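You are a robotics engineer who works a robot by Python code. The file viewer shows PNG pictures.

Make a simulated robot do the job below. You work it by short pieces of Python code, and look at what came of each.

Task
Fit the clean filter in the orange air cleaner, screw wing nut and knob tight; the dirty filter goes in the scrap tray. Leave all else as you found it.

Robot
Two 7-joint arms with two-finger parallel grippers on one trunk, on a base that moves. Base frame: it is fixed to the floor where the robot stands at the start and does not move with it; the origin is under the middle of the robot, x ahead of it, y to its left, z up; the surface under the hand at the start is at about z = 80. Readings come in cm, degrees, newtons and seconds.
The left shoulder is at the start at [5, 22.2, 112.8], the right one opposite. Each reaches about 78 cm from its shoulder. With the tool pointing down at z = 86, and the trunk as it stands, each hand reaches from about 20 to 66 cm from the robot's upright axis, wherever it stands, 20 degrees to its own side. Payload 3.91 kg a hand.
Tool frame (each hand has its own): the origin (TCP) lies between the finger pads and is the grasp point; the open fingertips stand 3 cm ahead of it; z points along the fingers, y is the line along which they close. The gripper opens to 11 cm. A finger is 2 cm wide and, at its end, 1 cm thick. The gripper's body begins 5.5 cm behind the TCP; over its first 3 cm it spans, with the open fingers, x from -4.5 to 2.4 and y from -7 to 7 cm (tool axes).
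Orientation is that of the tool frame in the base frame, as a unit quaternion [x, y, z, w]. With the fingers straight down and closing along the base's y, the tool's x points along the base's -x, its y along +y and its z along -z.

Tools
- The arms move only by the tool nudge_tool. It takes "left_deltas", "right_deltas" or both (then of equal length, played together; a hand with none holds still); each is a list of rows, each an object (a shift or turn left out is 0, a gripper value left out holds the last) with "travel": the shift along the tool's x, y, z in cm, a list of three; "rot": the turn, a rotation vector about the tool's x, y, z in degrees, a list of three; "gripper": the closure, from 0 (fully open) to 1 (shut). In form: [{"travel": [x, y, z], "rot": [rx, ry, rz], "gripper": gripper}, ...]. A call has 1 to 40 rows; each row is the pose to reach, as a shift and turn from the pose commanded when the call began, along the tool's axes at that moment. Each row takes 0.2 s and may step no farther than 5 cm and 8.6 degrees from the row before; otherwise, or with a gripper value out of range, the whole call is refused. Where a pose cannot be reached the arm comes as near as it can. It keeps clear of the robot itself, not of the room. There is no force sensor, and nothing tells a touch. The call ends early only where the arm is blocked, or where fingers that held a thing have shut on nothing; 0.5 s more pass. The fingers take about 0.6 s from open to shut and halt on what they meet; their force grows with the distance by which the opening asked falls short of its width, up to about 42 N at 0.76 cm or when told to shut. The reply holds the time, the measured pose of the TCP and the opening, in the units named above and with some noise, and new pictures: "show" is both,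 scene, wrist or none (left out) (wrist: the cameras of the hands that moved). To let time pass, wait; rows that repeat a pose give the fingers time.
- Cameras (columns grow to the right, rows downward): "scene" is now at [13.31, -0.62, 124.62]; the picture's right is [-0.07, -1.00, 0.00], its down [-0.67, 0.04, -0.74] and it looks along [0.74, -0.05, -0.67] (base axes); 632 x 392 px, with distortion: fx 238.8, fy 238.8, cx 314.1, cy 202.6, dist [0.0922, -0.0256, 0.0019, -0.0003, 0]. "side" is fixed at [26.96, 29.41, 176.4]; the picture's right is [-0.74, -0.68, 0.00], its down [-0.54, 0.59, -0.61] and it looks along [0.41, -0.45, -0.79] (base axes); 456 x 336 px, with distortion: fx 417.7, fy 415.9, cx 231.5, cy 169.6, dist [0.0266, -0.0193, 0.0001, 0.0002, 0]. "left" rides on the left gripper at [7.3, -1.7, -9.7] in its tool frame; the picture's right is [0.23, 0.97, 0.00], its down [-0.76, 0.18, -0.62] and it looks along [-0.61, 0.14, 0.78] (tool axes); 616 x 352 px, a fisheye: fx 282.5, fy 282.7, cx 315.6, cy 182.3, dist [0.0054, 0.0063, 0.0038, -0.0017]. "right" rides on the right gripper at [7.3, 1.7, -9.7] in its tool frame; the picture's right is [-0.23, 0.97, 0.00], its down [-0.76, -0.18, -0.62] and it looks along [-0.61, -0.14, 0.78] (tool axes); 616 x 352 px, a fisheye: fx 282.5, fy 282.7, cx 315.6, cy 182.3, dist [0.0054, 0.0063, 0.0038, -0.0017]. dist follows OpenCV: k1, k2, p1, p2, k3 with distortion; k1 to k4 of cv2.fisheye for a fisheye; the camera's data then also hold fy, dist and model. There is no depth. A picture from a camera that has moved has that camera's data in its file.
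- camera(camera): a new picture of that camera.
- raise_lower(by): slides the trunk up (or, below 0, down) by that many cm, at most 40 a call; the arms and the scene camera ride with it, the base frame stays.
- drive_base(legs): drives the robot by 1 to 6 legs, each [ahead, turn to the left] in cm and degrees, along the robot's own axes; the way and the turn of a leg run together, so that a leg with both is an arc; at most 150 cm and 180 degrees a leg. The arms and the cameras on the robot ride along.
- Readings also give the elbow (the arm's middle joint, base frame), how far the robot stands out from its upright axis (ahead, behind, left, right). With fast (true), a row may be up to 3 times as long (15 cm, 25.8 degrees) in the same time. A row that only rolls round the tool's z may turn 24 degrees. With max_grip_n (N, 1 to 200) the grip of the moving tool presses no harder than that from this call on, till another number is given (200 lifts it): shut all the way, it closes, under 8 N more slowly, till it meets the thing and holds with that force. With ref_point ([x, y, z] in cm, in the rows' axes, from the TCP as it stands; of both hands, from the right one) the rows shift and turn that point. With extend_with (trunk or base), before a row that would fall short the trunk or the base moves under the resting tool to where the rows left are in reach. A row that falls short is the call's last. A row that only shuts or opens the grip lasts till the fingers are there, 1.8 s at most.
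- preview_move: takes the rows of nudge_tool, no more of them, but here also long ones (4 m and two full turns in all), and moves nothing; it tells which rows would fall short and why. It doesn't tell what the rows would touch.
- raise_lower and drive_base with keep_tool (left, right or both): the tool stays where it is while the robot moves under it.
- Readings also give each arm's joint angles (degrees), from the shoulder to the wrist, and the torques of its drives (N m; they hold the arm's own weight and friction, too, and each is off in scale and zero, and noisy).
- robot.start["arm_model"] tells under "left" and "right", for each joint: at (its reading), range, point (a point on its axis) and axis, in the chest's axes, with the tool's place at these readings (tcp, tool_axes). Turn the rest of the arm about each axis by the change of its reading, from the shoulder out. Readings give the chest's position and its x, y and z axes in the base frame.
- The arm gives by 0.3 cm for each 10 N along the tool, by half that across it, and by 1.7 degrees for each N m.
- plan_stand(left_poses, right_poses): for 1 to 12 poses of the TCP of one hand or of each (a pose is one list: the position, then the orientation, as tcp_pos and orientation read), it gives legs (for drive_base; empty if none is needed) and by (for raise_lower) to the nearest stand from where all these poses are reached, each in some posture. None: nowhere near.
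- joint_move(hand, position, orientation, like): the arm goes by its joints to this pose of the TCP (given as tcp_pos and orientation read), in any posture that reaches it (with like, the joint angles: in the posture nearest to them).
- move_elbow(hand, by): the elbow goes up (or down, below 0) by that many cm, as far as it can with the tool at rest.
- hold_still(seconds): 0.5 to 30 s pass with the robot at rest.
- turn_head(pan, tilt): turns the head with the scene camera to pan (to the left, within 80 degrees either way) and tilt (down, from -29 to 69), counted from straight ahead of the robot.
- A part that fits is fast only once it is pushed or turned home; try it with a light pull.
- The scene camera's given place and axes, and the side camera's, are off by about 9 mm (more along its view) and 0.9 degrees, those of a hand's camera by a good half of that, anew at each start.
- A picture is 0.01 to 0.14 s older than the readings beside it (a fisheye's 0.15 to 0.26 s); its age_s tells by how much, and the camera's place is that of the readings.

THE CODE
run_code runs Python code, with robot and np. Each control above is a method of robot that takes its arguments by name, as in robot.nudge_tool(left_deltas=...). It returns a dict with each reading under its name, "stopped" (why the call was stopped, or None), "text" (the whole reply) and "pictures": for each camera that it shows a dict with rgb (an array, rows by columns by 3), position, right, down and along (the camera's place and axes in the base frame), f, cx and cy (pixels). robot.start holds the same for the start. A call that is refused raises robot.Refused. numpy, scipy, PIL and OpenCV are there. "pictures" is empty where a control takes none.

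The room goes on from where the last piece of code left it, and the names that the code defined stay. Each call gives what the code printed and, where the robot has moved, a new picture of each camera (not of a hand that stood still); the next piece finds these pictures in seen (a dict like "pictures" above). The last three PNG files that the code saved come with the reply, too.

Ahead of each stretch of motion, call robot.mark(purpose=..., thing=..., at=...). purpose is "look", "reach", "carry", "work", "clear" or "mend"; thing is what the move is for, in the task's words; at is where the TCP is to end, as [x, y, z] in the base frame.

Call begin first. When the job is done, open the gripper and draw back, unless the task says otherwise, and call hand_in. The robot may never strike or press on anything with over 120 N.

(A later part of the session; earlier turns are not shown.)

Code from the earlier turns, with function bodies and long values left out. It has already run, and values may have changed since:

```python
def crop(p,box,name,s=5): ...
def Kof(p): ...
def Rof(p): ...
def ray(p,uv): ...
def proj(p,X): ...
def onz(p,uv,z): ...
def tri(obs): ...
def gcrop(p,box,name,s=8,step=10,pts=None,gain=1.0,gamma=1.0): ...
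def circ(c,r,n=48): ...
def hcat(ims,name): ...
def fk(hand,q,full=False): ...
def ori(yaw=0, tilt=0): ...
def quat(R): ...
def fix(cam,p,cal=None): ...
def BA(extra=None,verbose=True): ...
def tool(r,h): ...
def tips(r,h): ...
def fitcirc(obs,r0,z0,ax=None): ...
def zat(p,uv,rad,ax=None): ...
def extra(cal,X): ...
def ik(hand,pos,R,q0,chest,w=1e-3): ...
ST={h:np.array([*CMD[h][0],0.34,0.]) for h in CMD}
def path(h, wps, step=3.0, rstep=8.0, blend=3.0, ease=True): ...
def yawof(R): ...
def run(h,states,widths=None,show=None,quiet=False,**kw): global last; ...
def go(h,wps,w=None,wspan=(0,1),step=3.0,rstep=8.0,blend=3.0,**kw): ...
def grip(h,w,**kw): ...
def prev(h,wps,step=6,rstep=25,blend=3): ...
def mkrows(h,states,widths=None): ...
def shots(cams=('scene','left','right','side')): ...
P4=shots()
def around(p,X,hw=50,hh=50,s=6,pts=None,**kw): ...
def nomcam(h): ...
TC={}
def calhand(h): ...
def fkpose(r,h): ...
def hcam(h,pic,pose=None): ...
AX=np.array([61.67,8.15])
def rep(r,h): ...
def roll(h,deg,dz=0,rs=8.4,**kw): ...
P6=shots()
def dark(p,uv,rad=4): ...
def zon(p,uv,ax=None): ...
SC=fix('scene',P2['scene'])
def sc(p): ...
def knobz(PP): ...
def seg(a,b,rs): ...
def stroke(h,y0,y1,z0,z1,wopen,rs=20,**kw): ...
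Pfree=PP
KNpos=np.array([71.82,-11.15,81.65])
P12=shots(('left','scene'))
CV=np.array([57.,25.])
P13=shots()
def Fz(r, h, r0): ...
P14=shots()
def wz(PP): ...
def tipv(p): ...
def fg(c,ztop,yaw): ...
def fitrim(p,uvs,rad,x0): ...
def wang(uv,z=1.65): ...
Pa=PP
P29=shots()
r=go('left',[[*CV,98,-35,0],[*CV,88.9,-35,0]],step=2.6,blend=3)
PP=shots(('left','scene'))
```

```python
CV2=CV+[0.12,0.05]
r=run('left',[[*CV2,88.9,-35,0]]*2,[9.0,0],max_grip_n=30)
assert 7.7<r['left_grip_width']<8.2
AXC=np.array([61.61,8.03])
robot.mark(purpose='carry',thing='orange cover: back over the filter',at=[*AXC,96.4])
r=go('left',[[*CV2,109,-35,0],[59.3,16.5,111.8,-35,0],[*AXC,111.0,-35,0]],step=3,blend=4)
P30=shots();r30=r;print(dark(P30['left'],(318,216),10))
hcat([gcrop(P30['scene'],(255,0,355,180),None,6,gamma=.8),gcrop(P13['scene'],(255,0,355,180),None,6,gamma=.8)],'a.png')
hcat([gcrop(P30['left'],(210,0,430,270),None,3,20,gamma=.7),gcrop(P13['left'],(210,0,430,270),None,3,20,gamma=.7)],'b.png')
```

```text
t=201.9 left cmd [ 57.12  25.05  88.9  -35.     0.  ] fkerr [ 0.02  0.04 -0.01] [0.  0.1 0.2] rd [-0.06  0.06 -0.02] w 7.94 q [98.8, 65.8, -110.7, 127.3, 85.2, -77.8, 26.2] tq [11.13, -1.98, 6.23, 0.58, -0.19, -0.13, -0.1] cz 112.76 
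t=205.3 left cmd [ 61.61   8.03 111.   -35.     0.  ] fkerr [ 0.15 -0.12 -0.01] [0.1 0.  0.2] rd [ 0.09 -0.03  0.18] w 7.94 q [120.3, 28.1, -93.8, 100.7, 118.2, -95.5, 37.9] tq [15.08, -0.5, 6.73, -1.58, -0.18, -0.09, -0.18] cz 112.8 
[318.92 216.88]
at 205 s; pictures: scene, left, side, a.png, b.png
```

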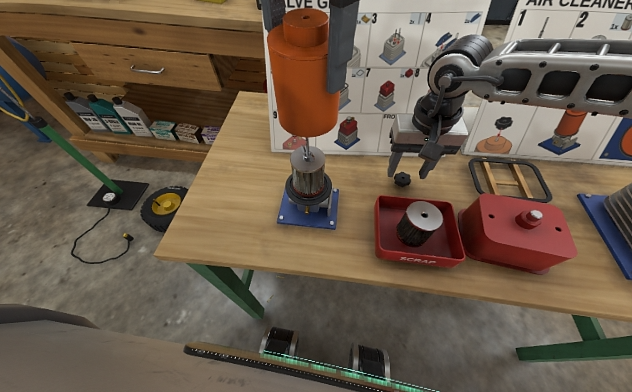

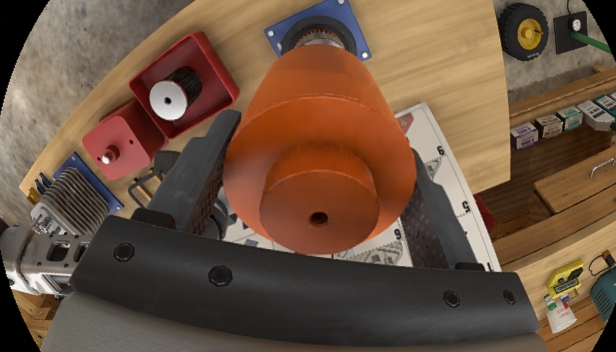

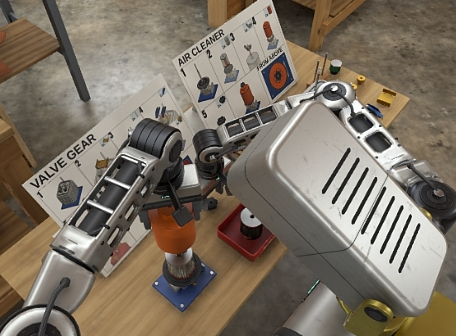

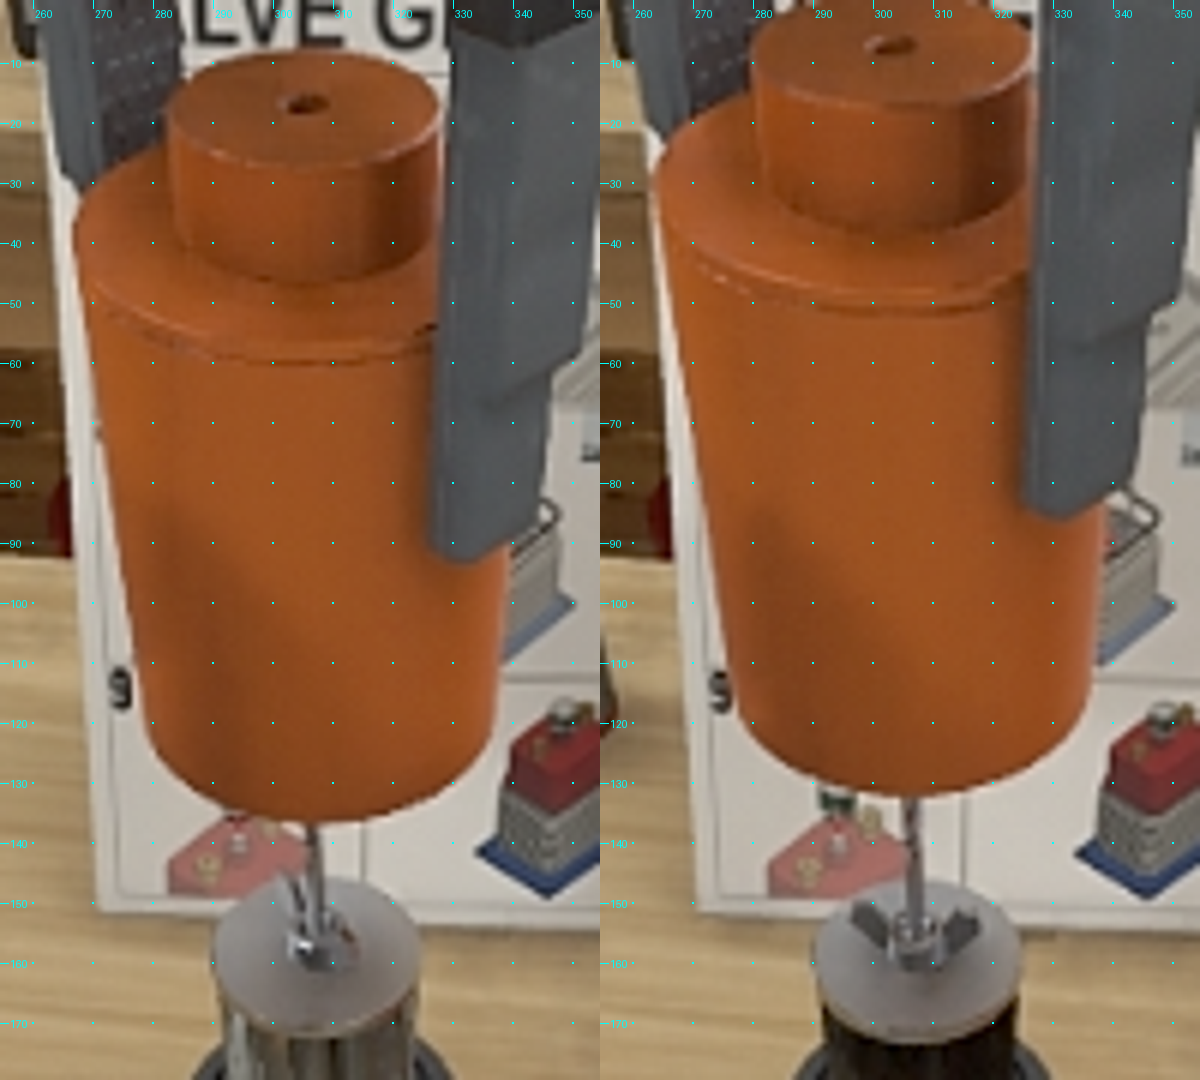

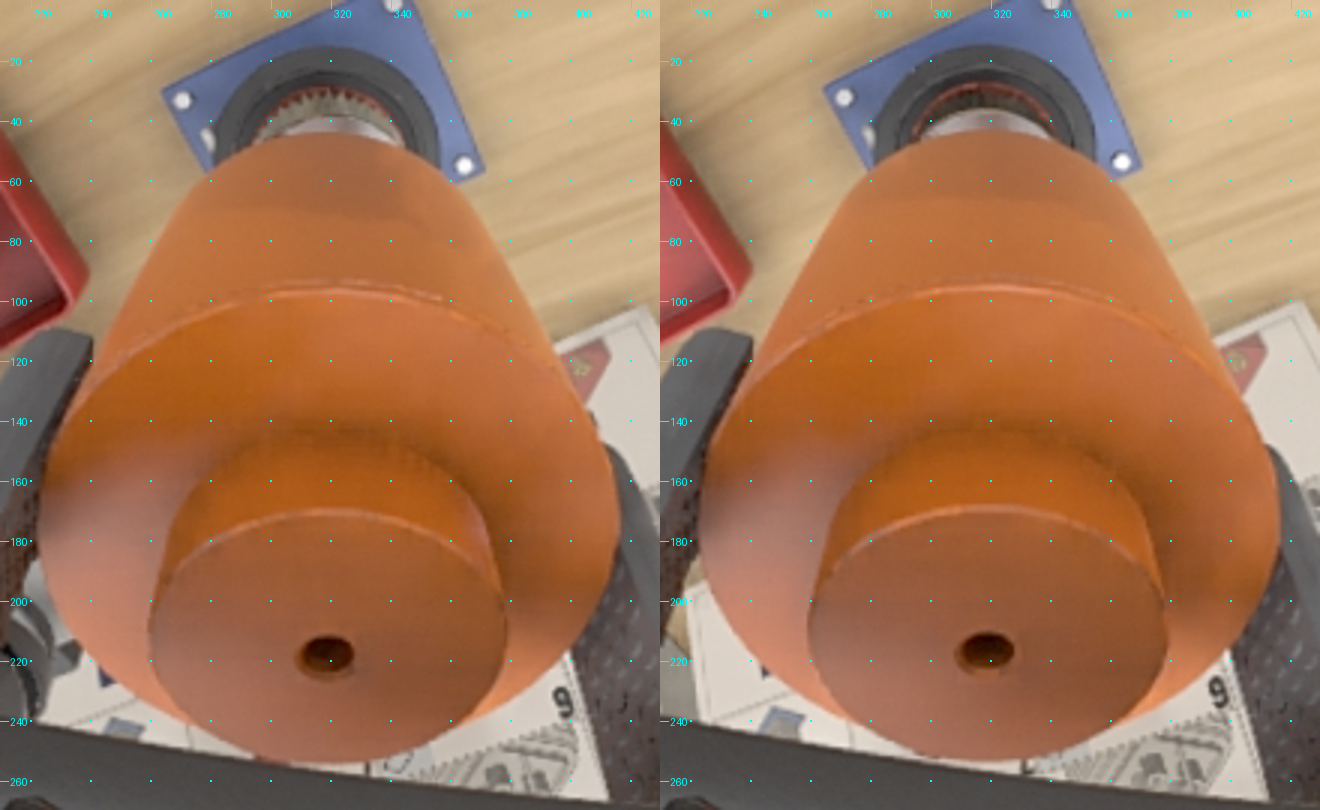

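```python
AXC=np.array([61.58,8.07])
r=go('left',[[*AXC,100.3,-35,0]],step=1.8);r0_=r
P31=shots();print(dark(P31['left'],(318,216),10))
hcat([gcrop(sc(P31['scene']),(265,90,350,215),None,8,gamma=.7,pts=np.vstack([circ([*AX,91.05],3.97),circ([*AX,102.05],2.1),[[*AX,102.05]],circ([*AX,86.6],4.46)])),gcrop(P31['left'],(210,0,430,270),None,3,20,gamma=.7)],'a.png')
```

```text
t=207.0 left cmd [ 61.58   8.07 100.3  -35.     0.  ] fkerr [ 0.16 -0.05 -0.09] [-0. -0.  0.] rd [ 0.16  0.07 -0.12] w 7.94 q [110.7, 29.8, -101.2, 109.5, 106.7, -83.6, 41.7] tq [15.51, -0.53, 7.08, -1.24, -0.12, -0.18, -0.17] cz 112.9 
[318.42 217.68]
at 207 s; pictures: scene, left, side, a.png
```

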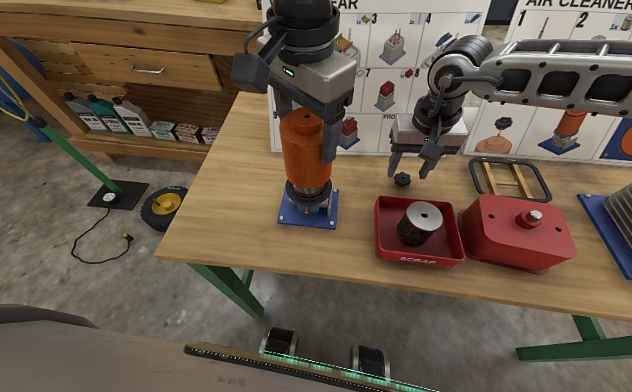

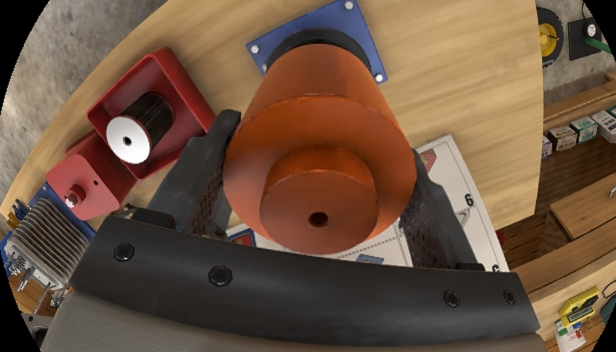

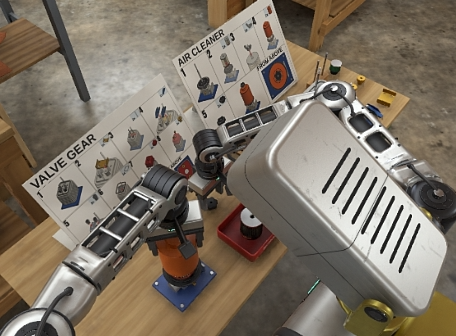

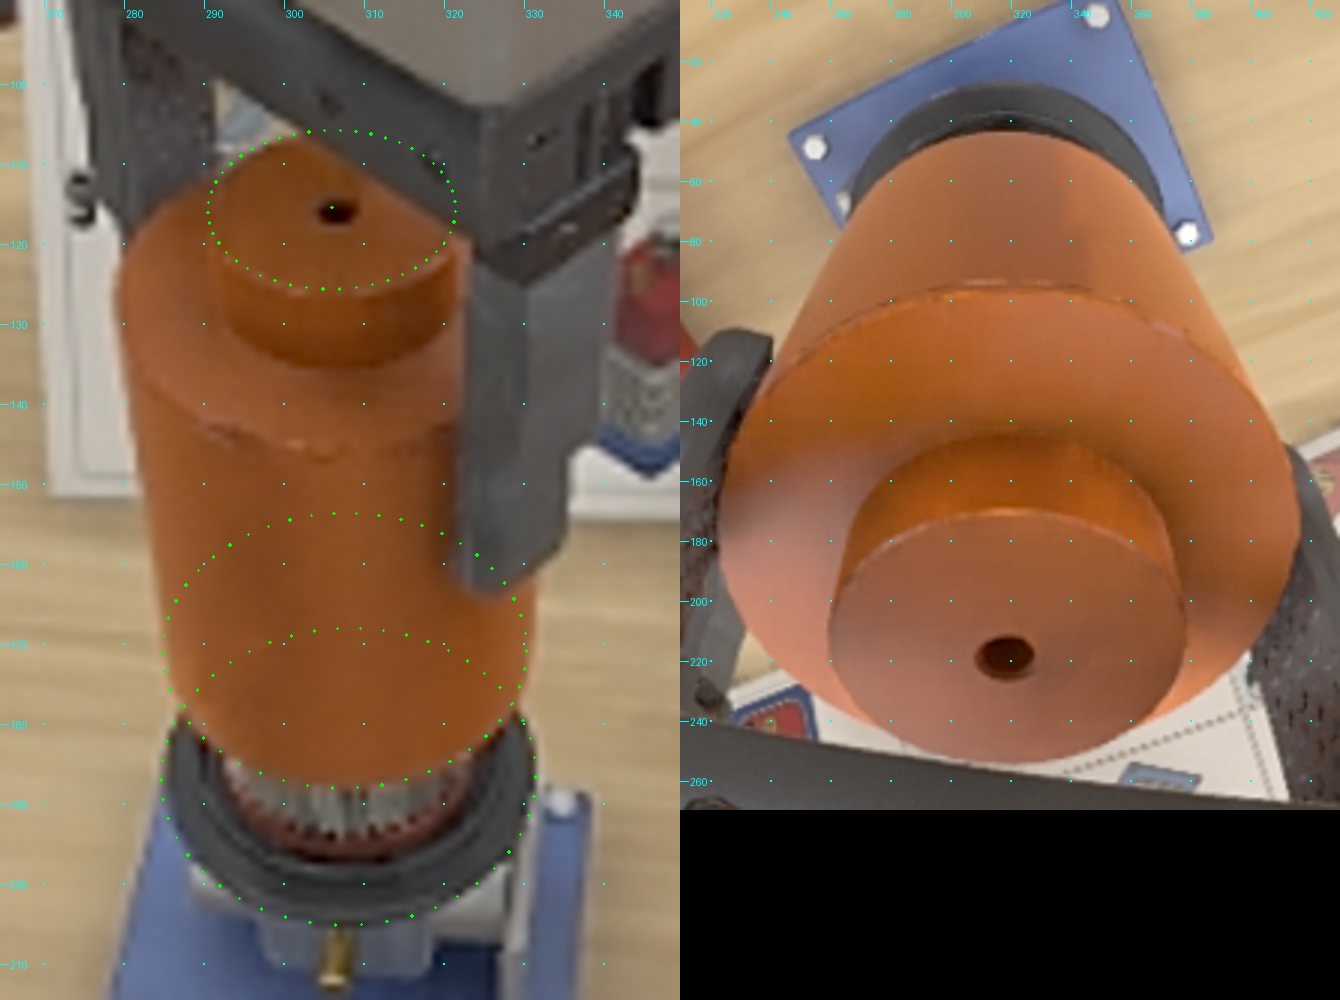

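```python
AXC=np.array([61.55,8.11])
for z in (98.9,97.4):
    r=go('left',[[*AXC,z,-35,0]],step=0.45);F=Fz(r,'left',r0_);print(F)
    if F[2]>6 or fkpose(r,'left')[0][2]-z>0.3: break
PP=shots(('left','scene'))
hcat([gcrop(PP['left'],(275,175,365,260),None,8,gamma=.7),gcrop(PP['scene'],(265,90,350,215),None,6,gamma=.7)],'a.png')
```

```text
t=208.5 left cmd [ 61.55   8.11  98.9  -35.     0.  ] fkerr [ 0.16 -0.09 -0.09] [-0.  -0.   0.1] rd [0.13 0.03 0.01] w 7.94 q [109.2, 29.8, -102.1, 110.1, 104.9, -82.3, 42.3] tq [15.84, -0.81, 7.11, -1.09, -0.1, -0.13, -0.15] cz 112.9 
[ 0.1  0.3 -0.2]
t=209.8 left cmd [ 61.55   8.11  97.4  -35.     0.  ] fkerr [ 0.08 -0.17 -0.15] [0.  0.1 0.1] rd [ 0.08 -0.05 -0.06] w 7.94 q [108.4, 29.4, -104.1, 110.6, 103.5, -80.1, 42.8] tq [15.22, -0.84, 7.15, -0.71, -0.22, -0.08, -0.12] cz 112.91 
[-0.3  0.6  0.9]
at 210 s; pictures: scene, left, side, a.png
```

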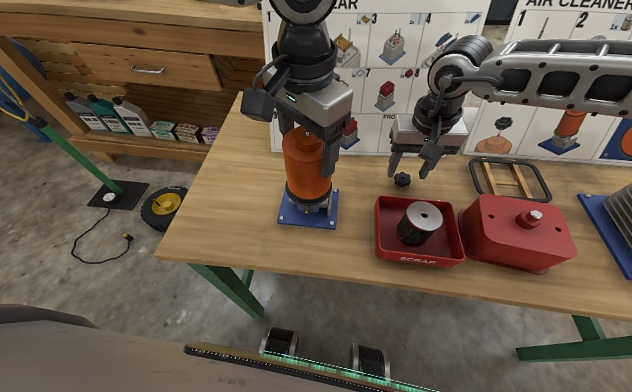

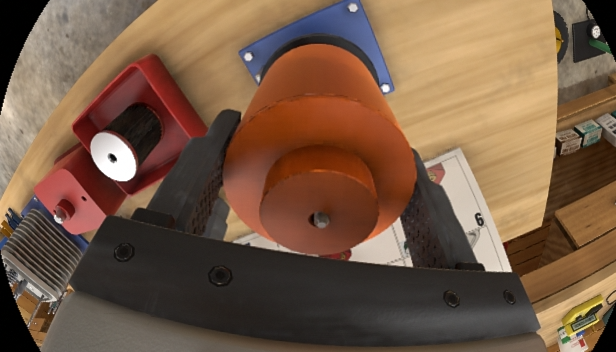

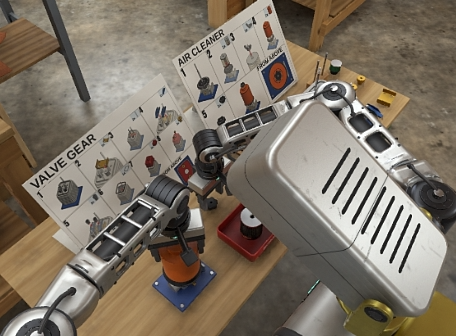

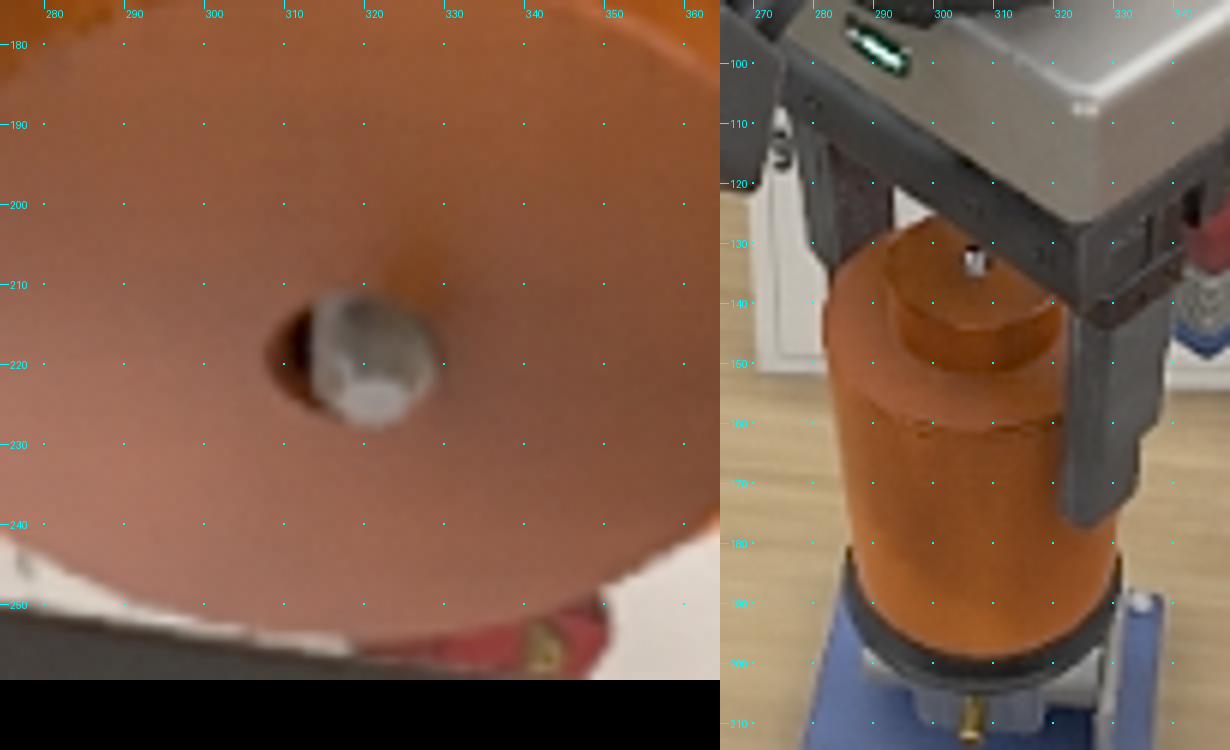

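```python
AXC=AXC+[0.04,0.07]
r=go('left',[[*AXC,96.05,-35,0]],step=0.4);print(Fz(r,'left',r0_))
PP=shots(('left','scene'))
hcat([gcrop(PP['left'],(240,25,400,265),None,4,20,gamma=.7),gcrop(P12['left'],(240,25,400,265),None,4,20,gamma=.7)],'a.png')
hcat([gcrop(PP['scene'],(270,120,345,215),None,9,gamma=.7),gcrop(P12['scene'],(270,120,345,215),None,9,gamma=.7)],'b.png')
```

```text
t=211.0 left cmd [ 61.59   8.18  96.05 -35.     0.  ] fkerr [ 0.18 -0.05  0.26] [ 0.1 -0.   0.1] rd [0.09 0.07 0.3 ] w 7.94 q [107.3, 29.6, -104.7, 110.7, 102.1, -79.4, 42.8] tq [11.97, -0.42, 4.43, -0.15, -0.39, -0.27, -0.05] cz 112.92 
[-0.9 -0.7 10. ]
at 211 s; pictures: scene, left, side, a.png, b.png
```

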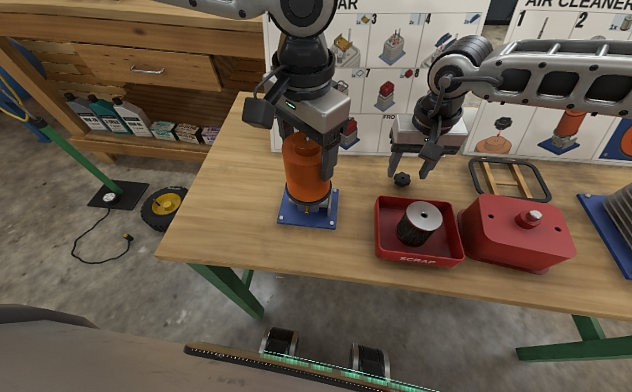

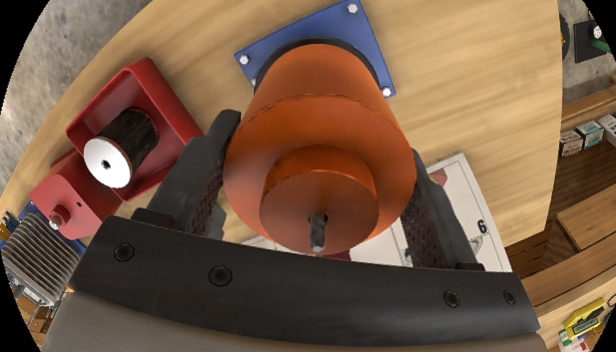

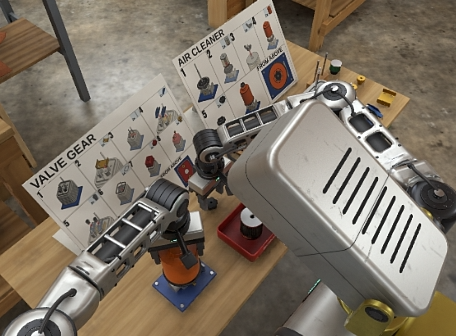

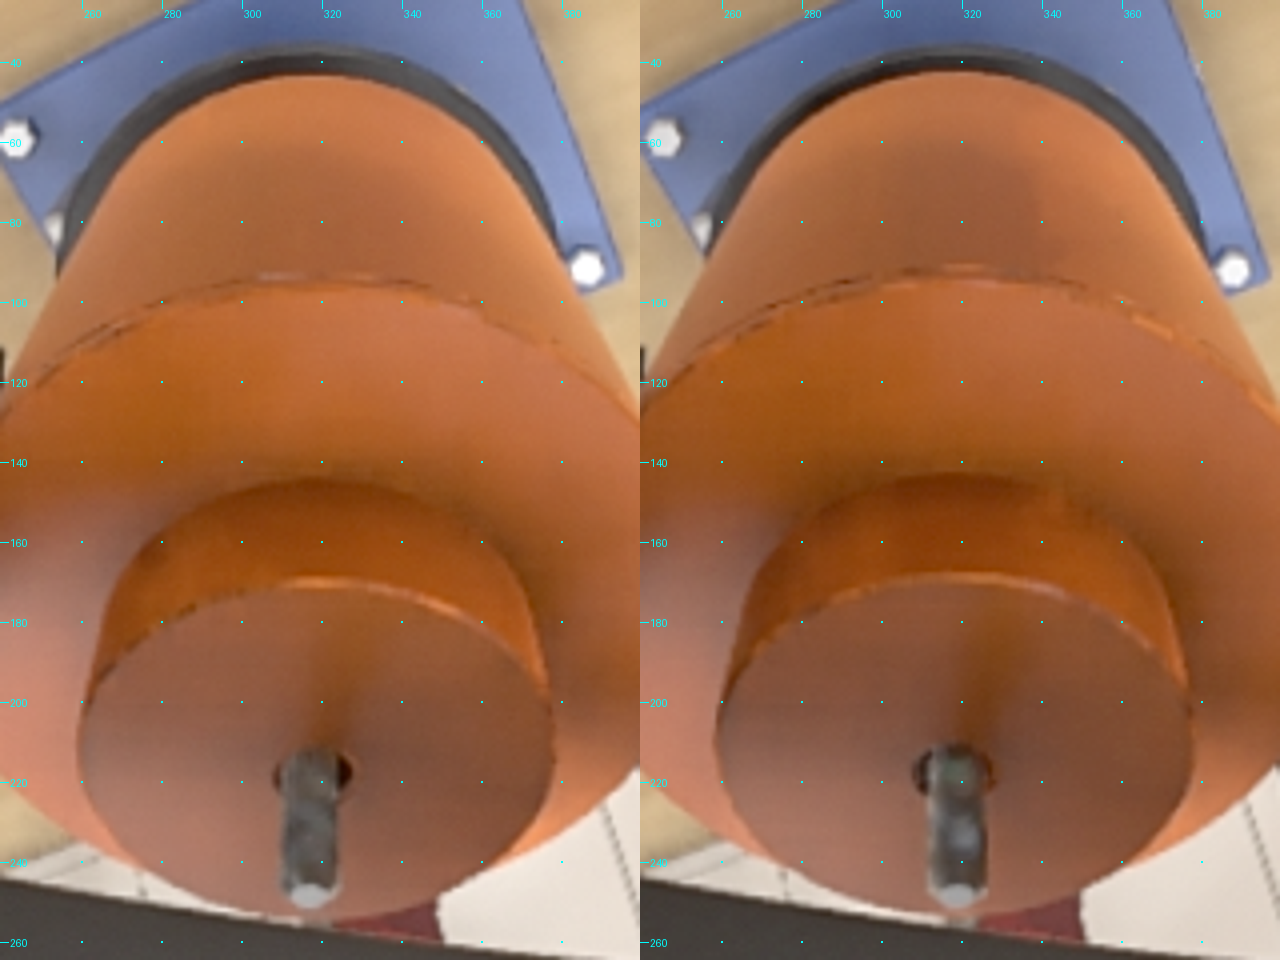

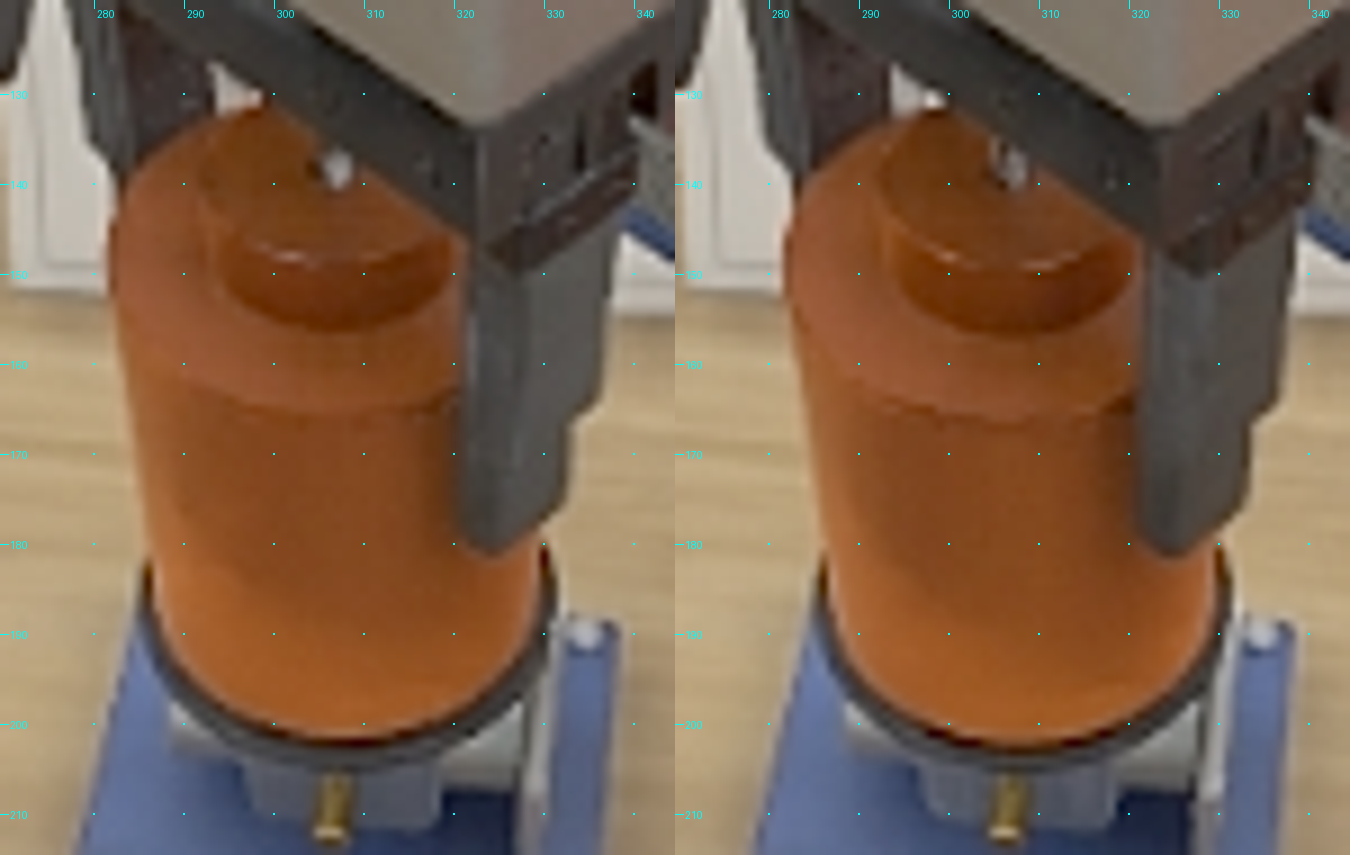

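```python
robot.mark(purpose='clear',thing='orange cover',at=[58,32,108])
r=run('left',[[*AXC,96.25,-35,0]]*2,[8.4,11])
r=go('left',[[*AXC,107.5,-35,0],[58,32,108,0,0]],step=3.2,blend=3)
PP=shots(('right','scene'));u=dark(PP['right'],(309,119.5),8);print(u)
k=onz(TC['right'],u+[0,0.6],4.42);print(k)
p,R=fkpose(r,'right');kn=p+R@np.array([k[0],k[1]+0.073,0]);print(p,kn)
kn2=kn[:2]+0.3*(ST['right'][:2]-p[:2])
robot.mark(purpose='reach',thing='knob',at=[*kn2,83.0])
r=go('right',[[*kn2,83.0,5,0]],step=1.2)
PP=shots(('right','scene'));u=dark(PP['right'],(302,148),9);print(u,onz(TC['right'],u+[0,.7],1.42))
hcat([gcrop(PP['right'],(250,85,360,195),None,6,gamma=.6),gcrop(P6['right'],(250,85,360,195),None,6,gamma=.6)],'a.png')
```

```text
t=211.7 left cmd [ 61.59   8.18  96.25 -35.     0.  ] fkerr [ 0.04  0.01 -0.18] [0.1 0.1 0. ] rd [-0.01  0.03 -0.08] w 10.97 q [107.1, 29.7, -104.9, 111.0, 101.9, -79.2, 42.9] tq [15.54, -0.52, 6.96, -0.5, -0.21, -0.09, -0.11] cz 112.9 
t=214.5 left cmd [ 58.  32. 108.   0.   0.] fkerr [ 0.28  0.04 -0.04] [-0.1 -0.  -0.2] rd [ 0.37  0.05 -0.09] w 10.97 q [124.9, 72.1, -101.2, 115.2, 109.4, -105.2, 44.2] tq [10.45, -6.77, 6.51, -1.11, -0.23, -0.2, -0.13] cz 112.72 
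[309.29 120.23]
[-0.23232621  0.12987426  4.42      ]
[ 71.54377875 -11.26224767  86.03420545] [ 71.75627449 -11.03868783  86.03420379]
t=215.6 right cmd [ 71.84 -11.01  83.     5.     0.  ] fkerr [-0.03 -0.09  0.06] [ 0.  -0.   0.3] rd [-0.17  0.1  -0.08] w 5.49 q [86.0, 26.7, -104.5, 84.4, -92.1, 73.4, -126.5] tq [14.14, -0.35, 6.26, 0.21, -0.27, 0.06, 0.15] cz 112.73 
[302.41 144.99] [ 0.14090159 -0.00989277  1.42      ]
at 216 s; pictures: scene, right, left, side, a.png
```

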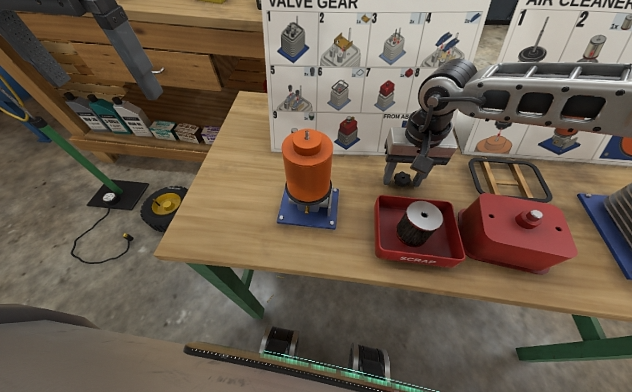

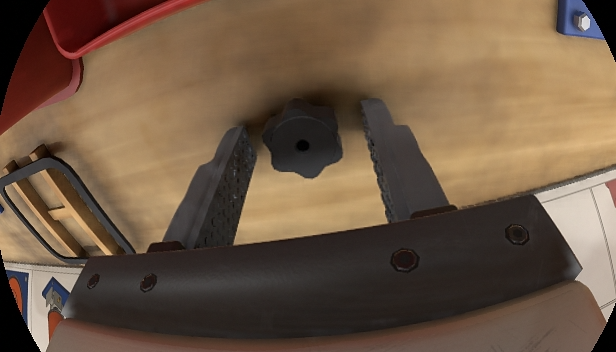

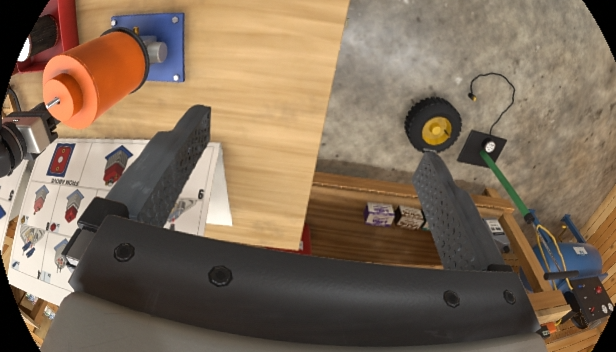

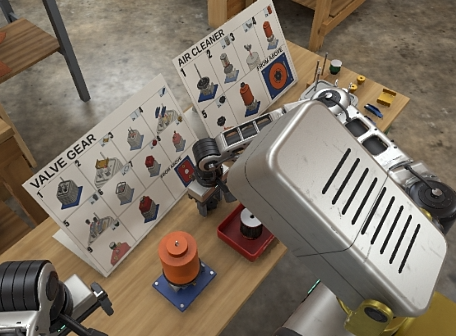

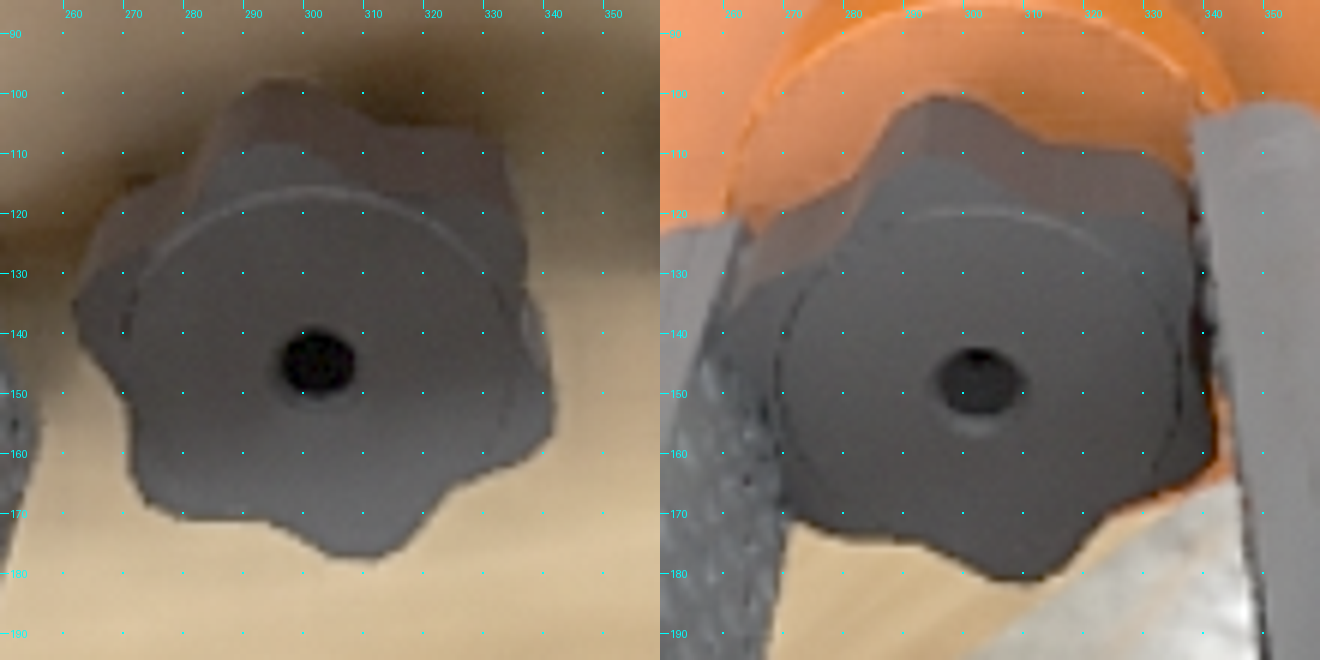

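```python
s=ST['right']+[-0.06,0,-0.06,0,0]
r=run('right',[s]*2,[4.2,0],max_grip_n=200)
assert 3.2<r['right_grip_width']<3.6
robot.mark(purpose='carry',thing='knob: onto the stud',at=[*AX,101.9])
r=go('right',[[*s[:2],93,5,0],[69,-6,105,25,0],[*AX,106.5,62,0],[*AX,103.7,65,0]],step=3.2,blend=3);r0_=r
P32=shots();u=dark(P32['right'],(302,148),9);print(u,onz(TC['right'],u+[0,.7],1.45))
a=dark(P32['scene'],proj(SC,[*AX,102.2])[0],4);print(a,proj(SC,[*AX,102.2]),zon(SC,a))
hcat([gcrop(P32['right'],(240,40,370,195),None,5,gamma=.6),gcrop(sc(P32['scene']),(280,95,335,165),None,10,gamma=.7,pts=[[*AX,z] for z in (98.15,99.5,102.2)])],'a.png')
cl=hcam('left',P32['left'],fkpose(r,'left'))
hcat([gcrop(cl,(10,70,100,140),None,9,gamma=.7,pts=[[*AX,z] for z in (98.15,99.5,102.2)]),gcrop(Pfree['right'],(240,40,370,195),None,5,gamma=.6)],'b.png')
```

```text
t=216.9 right cmd [ 71.78 -11.01  82.94   5.     0.  ] fkerr [ 0.06 -0.05  0.12] [ 0.  -0.1 -0.1] rd [-0.08  0.1  -0.02] w 3.37 q [86.0, 26.6, -104.5, 84.3, -92.1, 73.4, -126.1] tq [13.41, -0.06, 5.65, 0.14, -0.18, -0.09, 0.1] cz 112.72 
t=220.1 right cmd [ 61.67   8.15 103.7   65.     0.  ] fkerr [-0.03 -0.    0.13] [ 0.2 -0.1 -0.1] rd [-0.15  0.06  0.17] w 3.37 q [104.8, 0.6, -87.7, 84.4, -75.6, 93.6, -160.0] tq [13.01, 1.75, 6.52, -1.24, -0.2, -0.07, 0.1] cz 112.77 
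[301.88 147.82] [-0.00864357 -0.07206788  1.45      ]
[305.88 113.86] [[305.96966798 114.4312383 ]] [ 61.67   8.16 102.29]
at 220 s; pictures: scene, right, side, a.png, b.png
```

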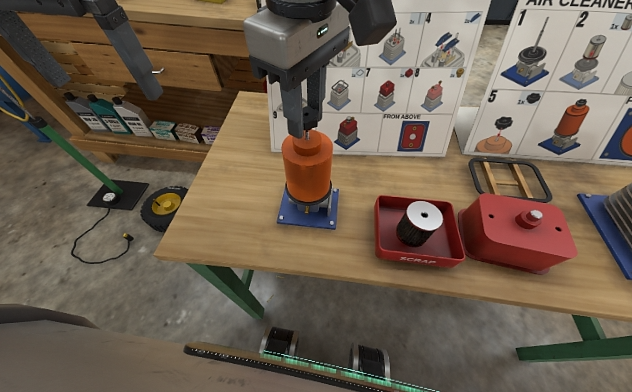

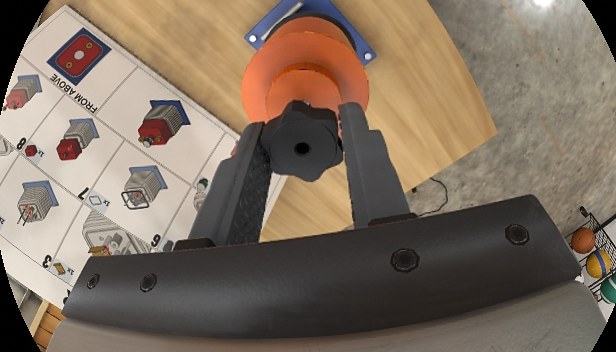

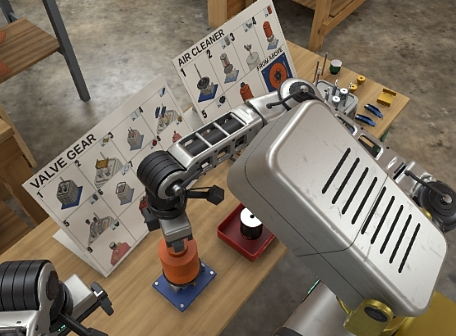

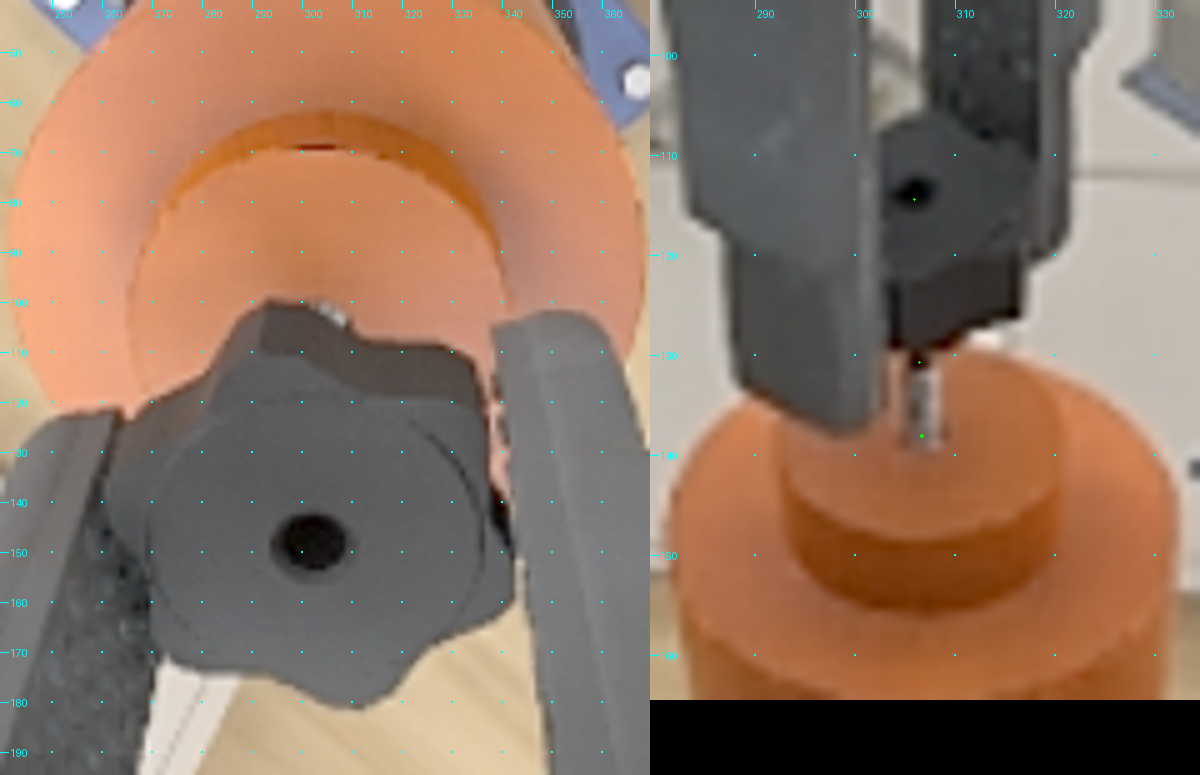

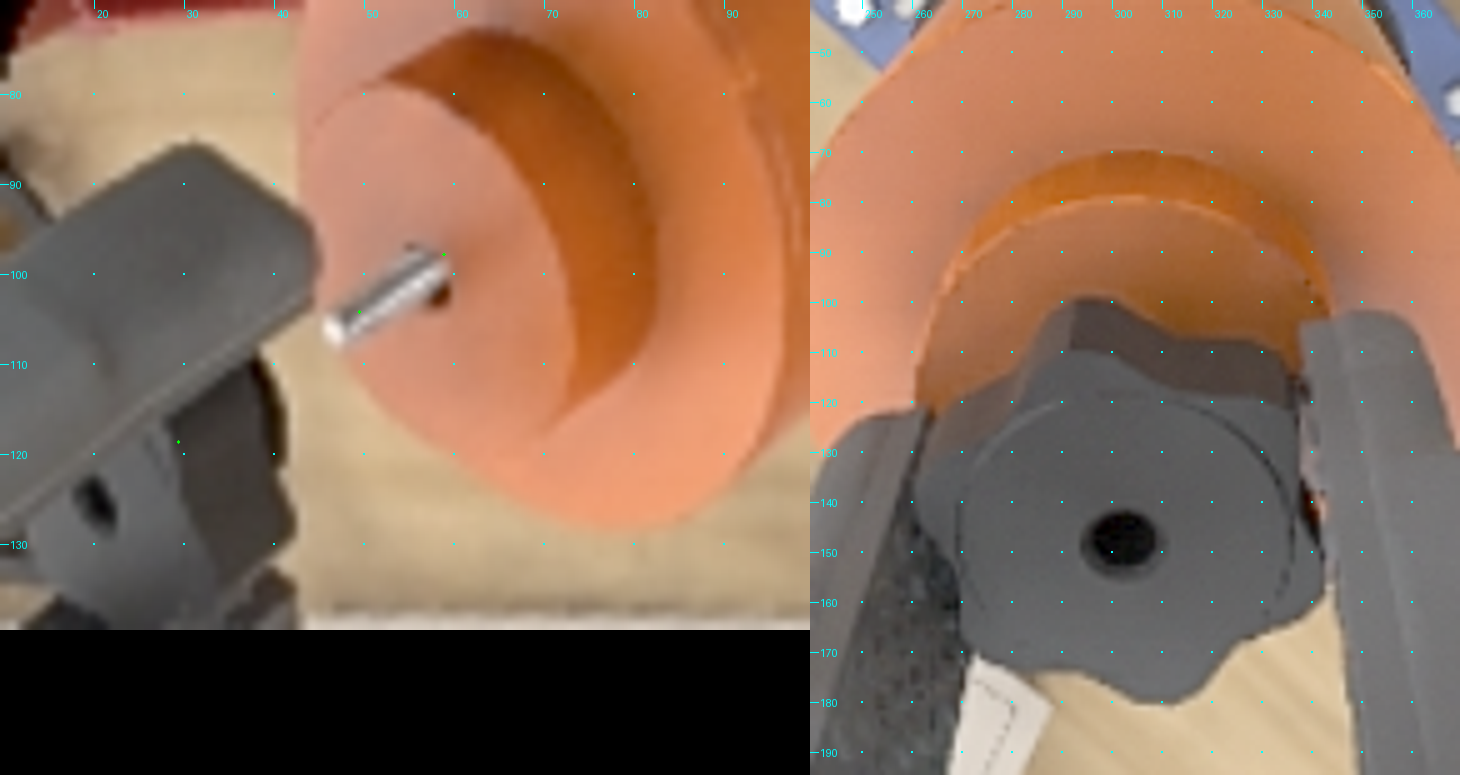

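```python
r=go('right',[[*AX,102.45,65,0]],step=0.4);F=Fz(r,'right',r0_);print(F)
if F[2]<6:
    r=go('right',[[*AX,101.68,65,0]],step=0.35);print(Fz(r,'right',r0_))
PP=shots();knobz(PP)
hcat([gcrop(PP['right'],(240,60,370,195),None,5,gamma=.6),gcrop(PP['scene'],(280,100,335,170),None,8,gamma=.7),gcrop(PP['left'],(20,70,100,140),None,6,gamma=.7)],'a.png')
```

```text
t=221.2 right cmd [ 61.67   8.15 102.45  65.     0.  ] fkerr [-0.02 -0.05  0.26] [ 0.2 -0.1 -0.2] rd [-0.06  0.08  0.35] w 3.37 q [103.7, 0.8, -88.5, 85.2, -76.6, 92.6, -159.6] tq [11.08, 1.14, 5.77, -0.83, -0.04, 0.08, 0.15] cz 112.69 
[1.  0.5 3.6]
t=222.3 right cmd [ 61.67   8.15 101.68  65.     0.  ] fkerr [ 0.05 -0.04  0.16] [ 0.2 -0.3 -0.3] rd [-0.02  0.02  0.16] w 3.37 q [102.9, 0.9, -89.2, 85.7, -77.5, 91.7, -159.3] tq [11.69, 0.2, 5.97, 0.26, 0.69, 0.34, 0.19] cz 112.68 
[5.  1.6 2.2]
scene [306.72 125.82] [ 61.68   8.09 100.35] left [ 40.33 110.82] [ 61.52   8.08 100.73] in hand [301.84 147.92]
at 222 s; pictures: scene, right, side, a.png
```

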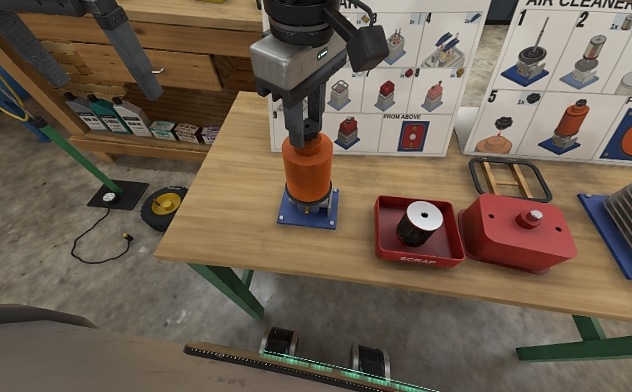

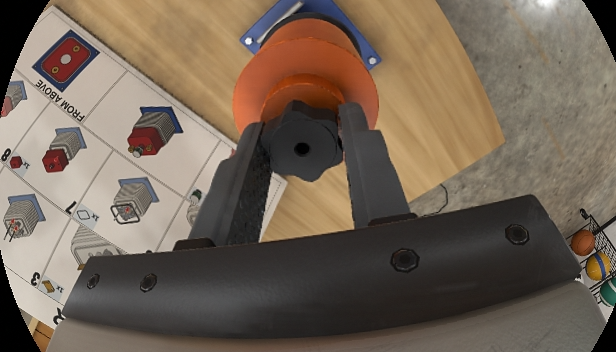

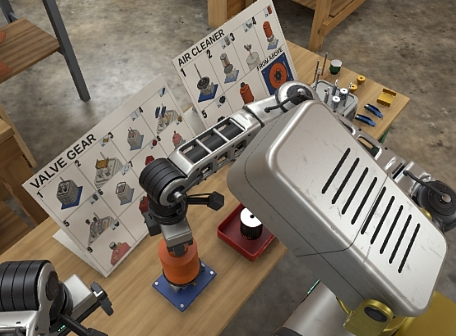

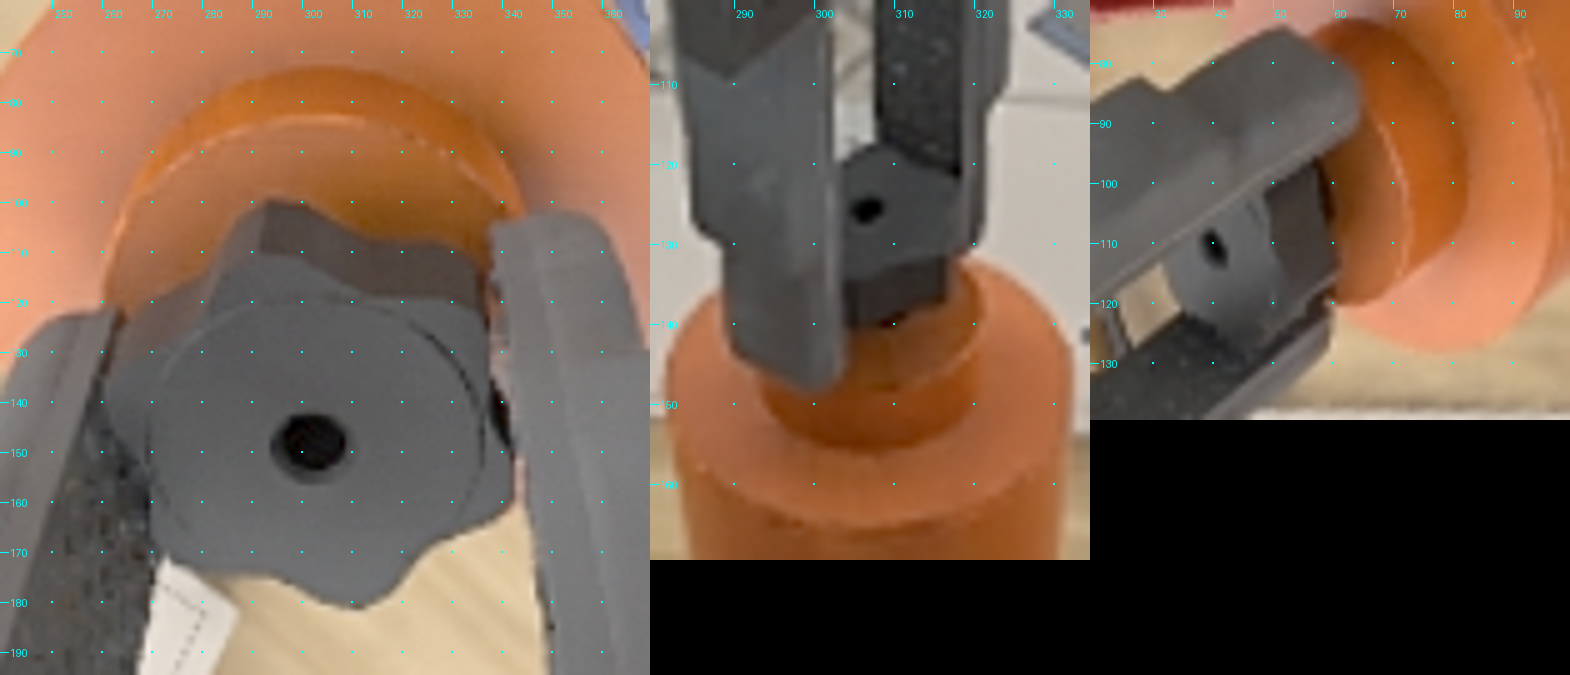

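```python
robot.mark(purpose='work',thing='knob: screw tight',at=[*AX,101.5])
def knobz2(PP):
    a=dark(PP['scene'],(306.6,126.3),3.5);b=dark(PP['left'],(41.5,110),3.5);c=dark(PP['right'],(302,149),9)
    print('scene',a,zon(SC,a),'left',b,'in hand',c)
r=run('right',seg([*AX,101.68,65,0],[*AX,101.58,-283,0],18))
PP=shots(('right','scene','left'));knobz2(PP);ims=[gcrop(PP['right'],(255,60,355,195),None,5,gamma=.6)]
for z in (101.66,101.58):
    if r['right_joint torques'][6]>0.36: break
    r=stroke('right',77,-283,z,z-0.12,5.0,rs=22)
    PP=shots(('right','scene','left'));knobz2(PP);ims+=[gcrop(PP['right'],(255,60,355,195),None,5,gamma=.6)]
hcat(ims,'a.png')
```

```text
t=226.9 right cmd [  61.67    8.15  101.58 -283.      0.  ] fkerr [0.02 0.04 0.12] [ 0.1 -0.2 -0.4] rd [0.05 0.12 0.15] w 3.37 q [137.4, -11.7, -129.0, 85.5, -29.7, 60.9, 166.1] tq [9.78, 3.91, 4.4, -2.86, 0.46, -0.13, 0.19] cz 112.7 
Traceback (most recent call last):
  File "code69", line 7, in <module>
    PP=shots(('right','scene','left'));knobz2(PP);ims=[gcrop(PP['right'],(255,60,355,195),None,5,gamma=.6)]
                                       ~~~~~~^^^^
  File "code69", line 4, in knobz2
    a=dark(PP['scene'],(306.6,126.3),3.5);b=dark(PP['left'],(41.5,110),3.5);c=dark(PP['right'],(302,149),9)
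  File "code21", line 6, in dark
    s=g[yy,xx];th=(s[m].min()+np.percentile(s[m],70))/2;w=np.clip(th-s,0,None)*m
      ~^^^^^^^
IndexError: arrays used as indices must be of integer (or boolean) type
at 227 s; pictures: scene, right, side
```

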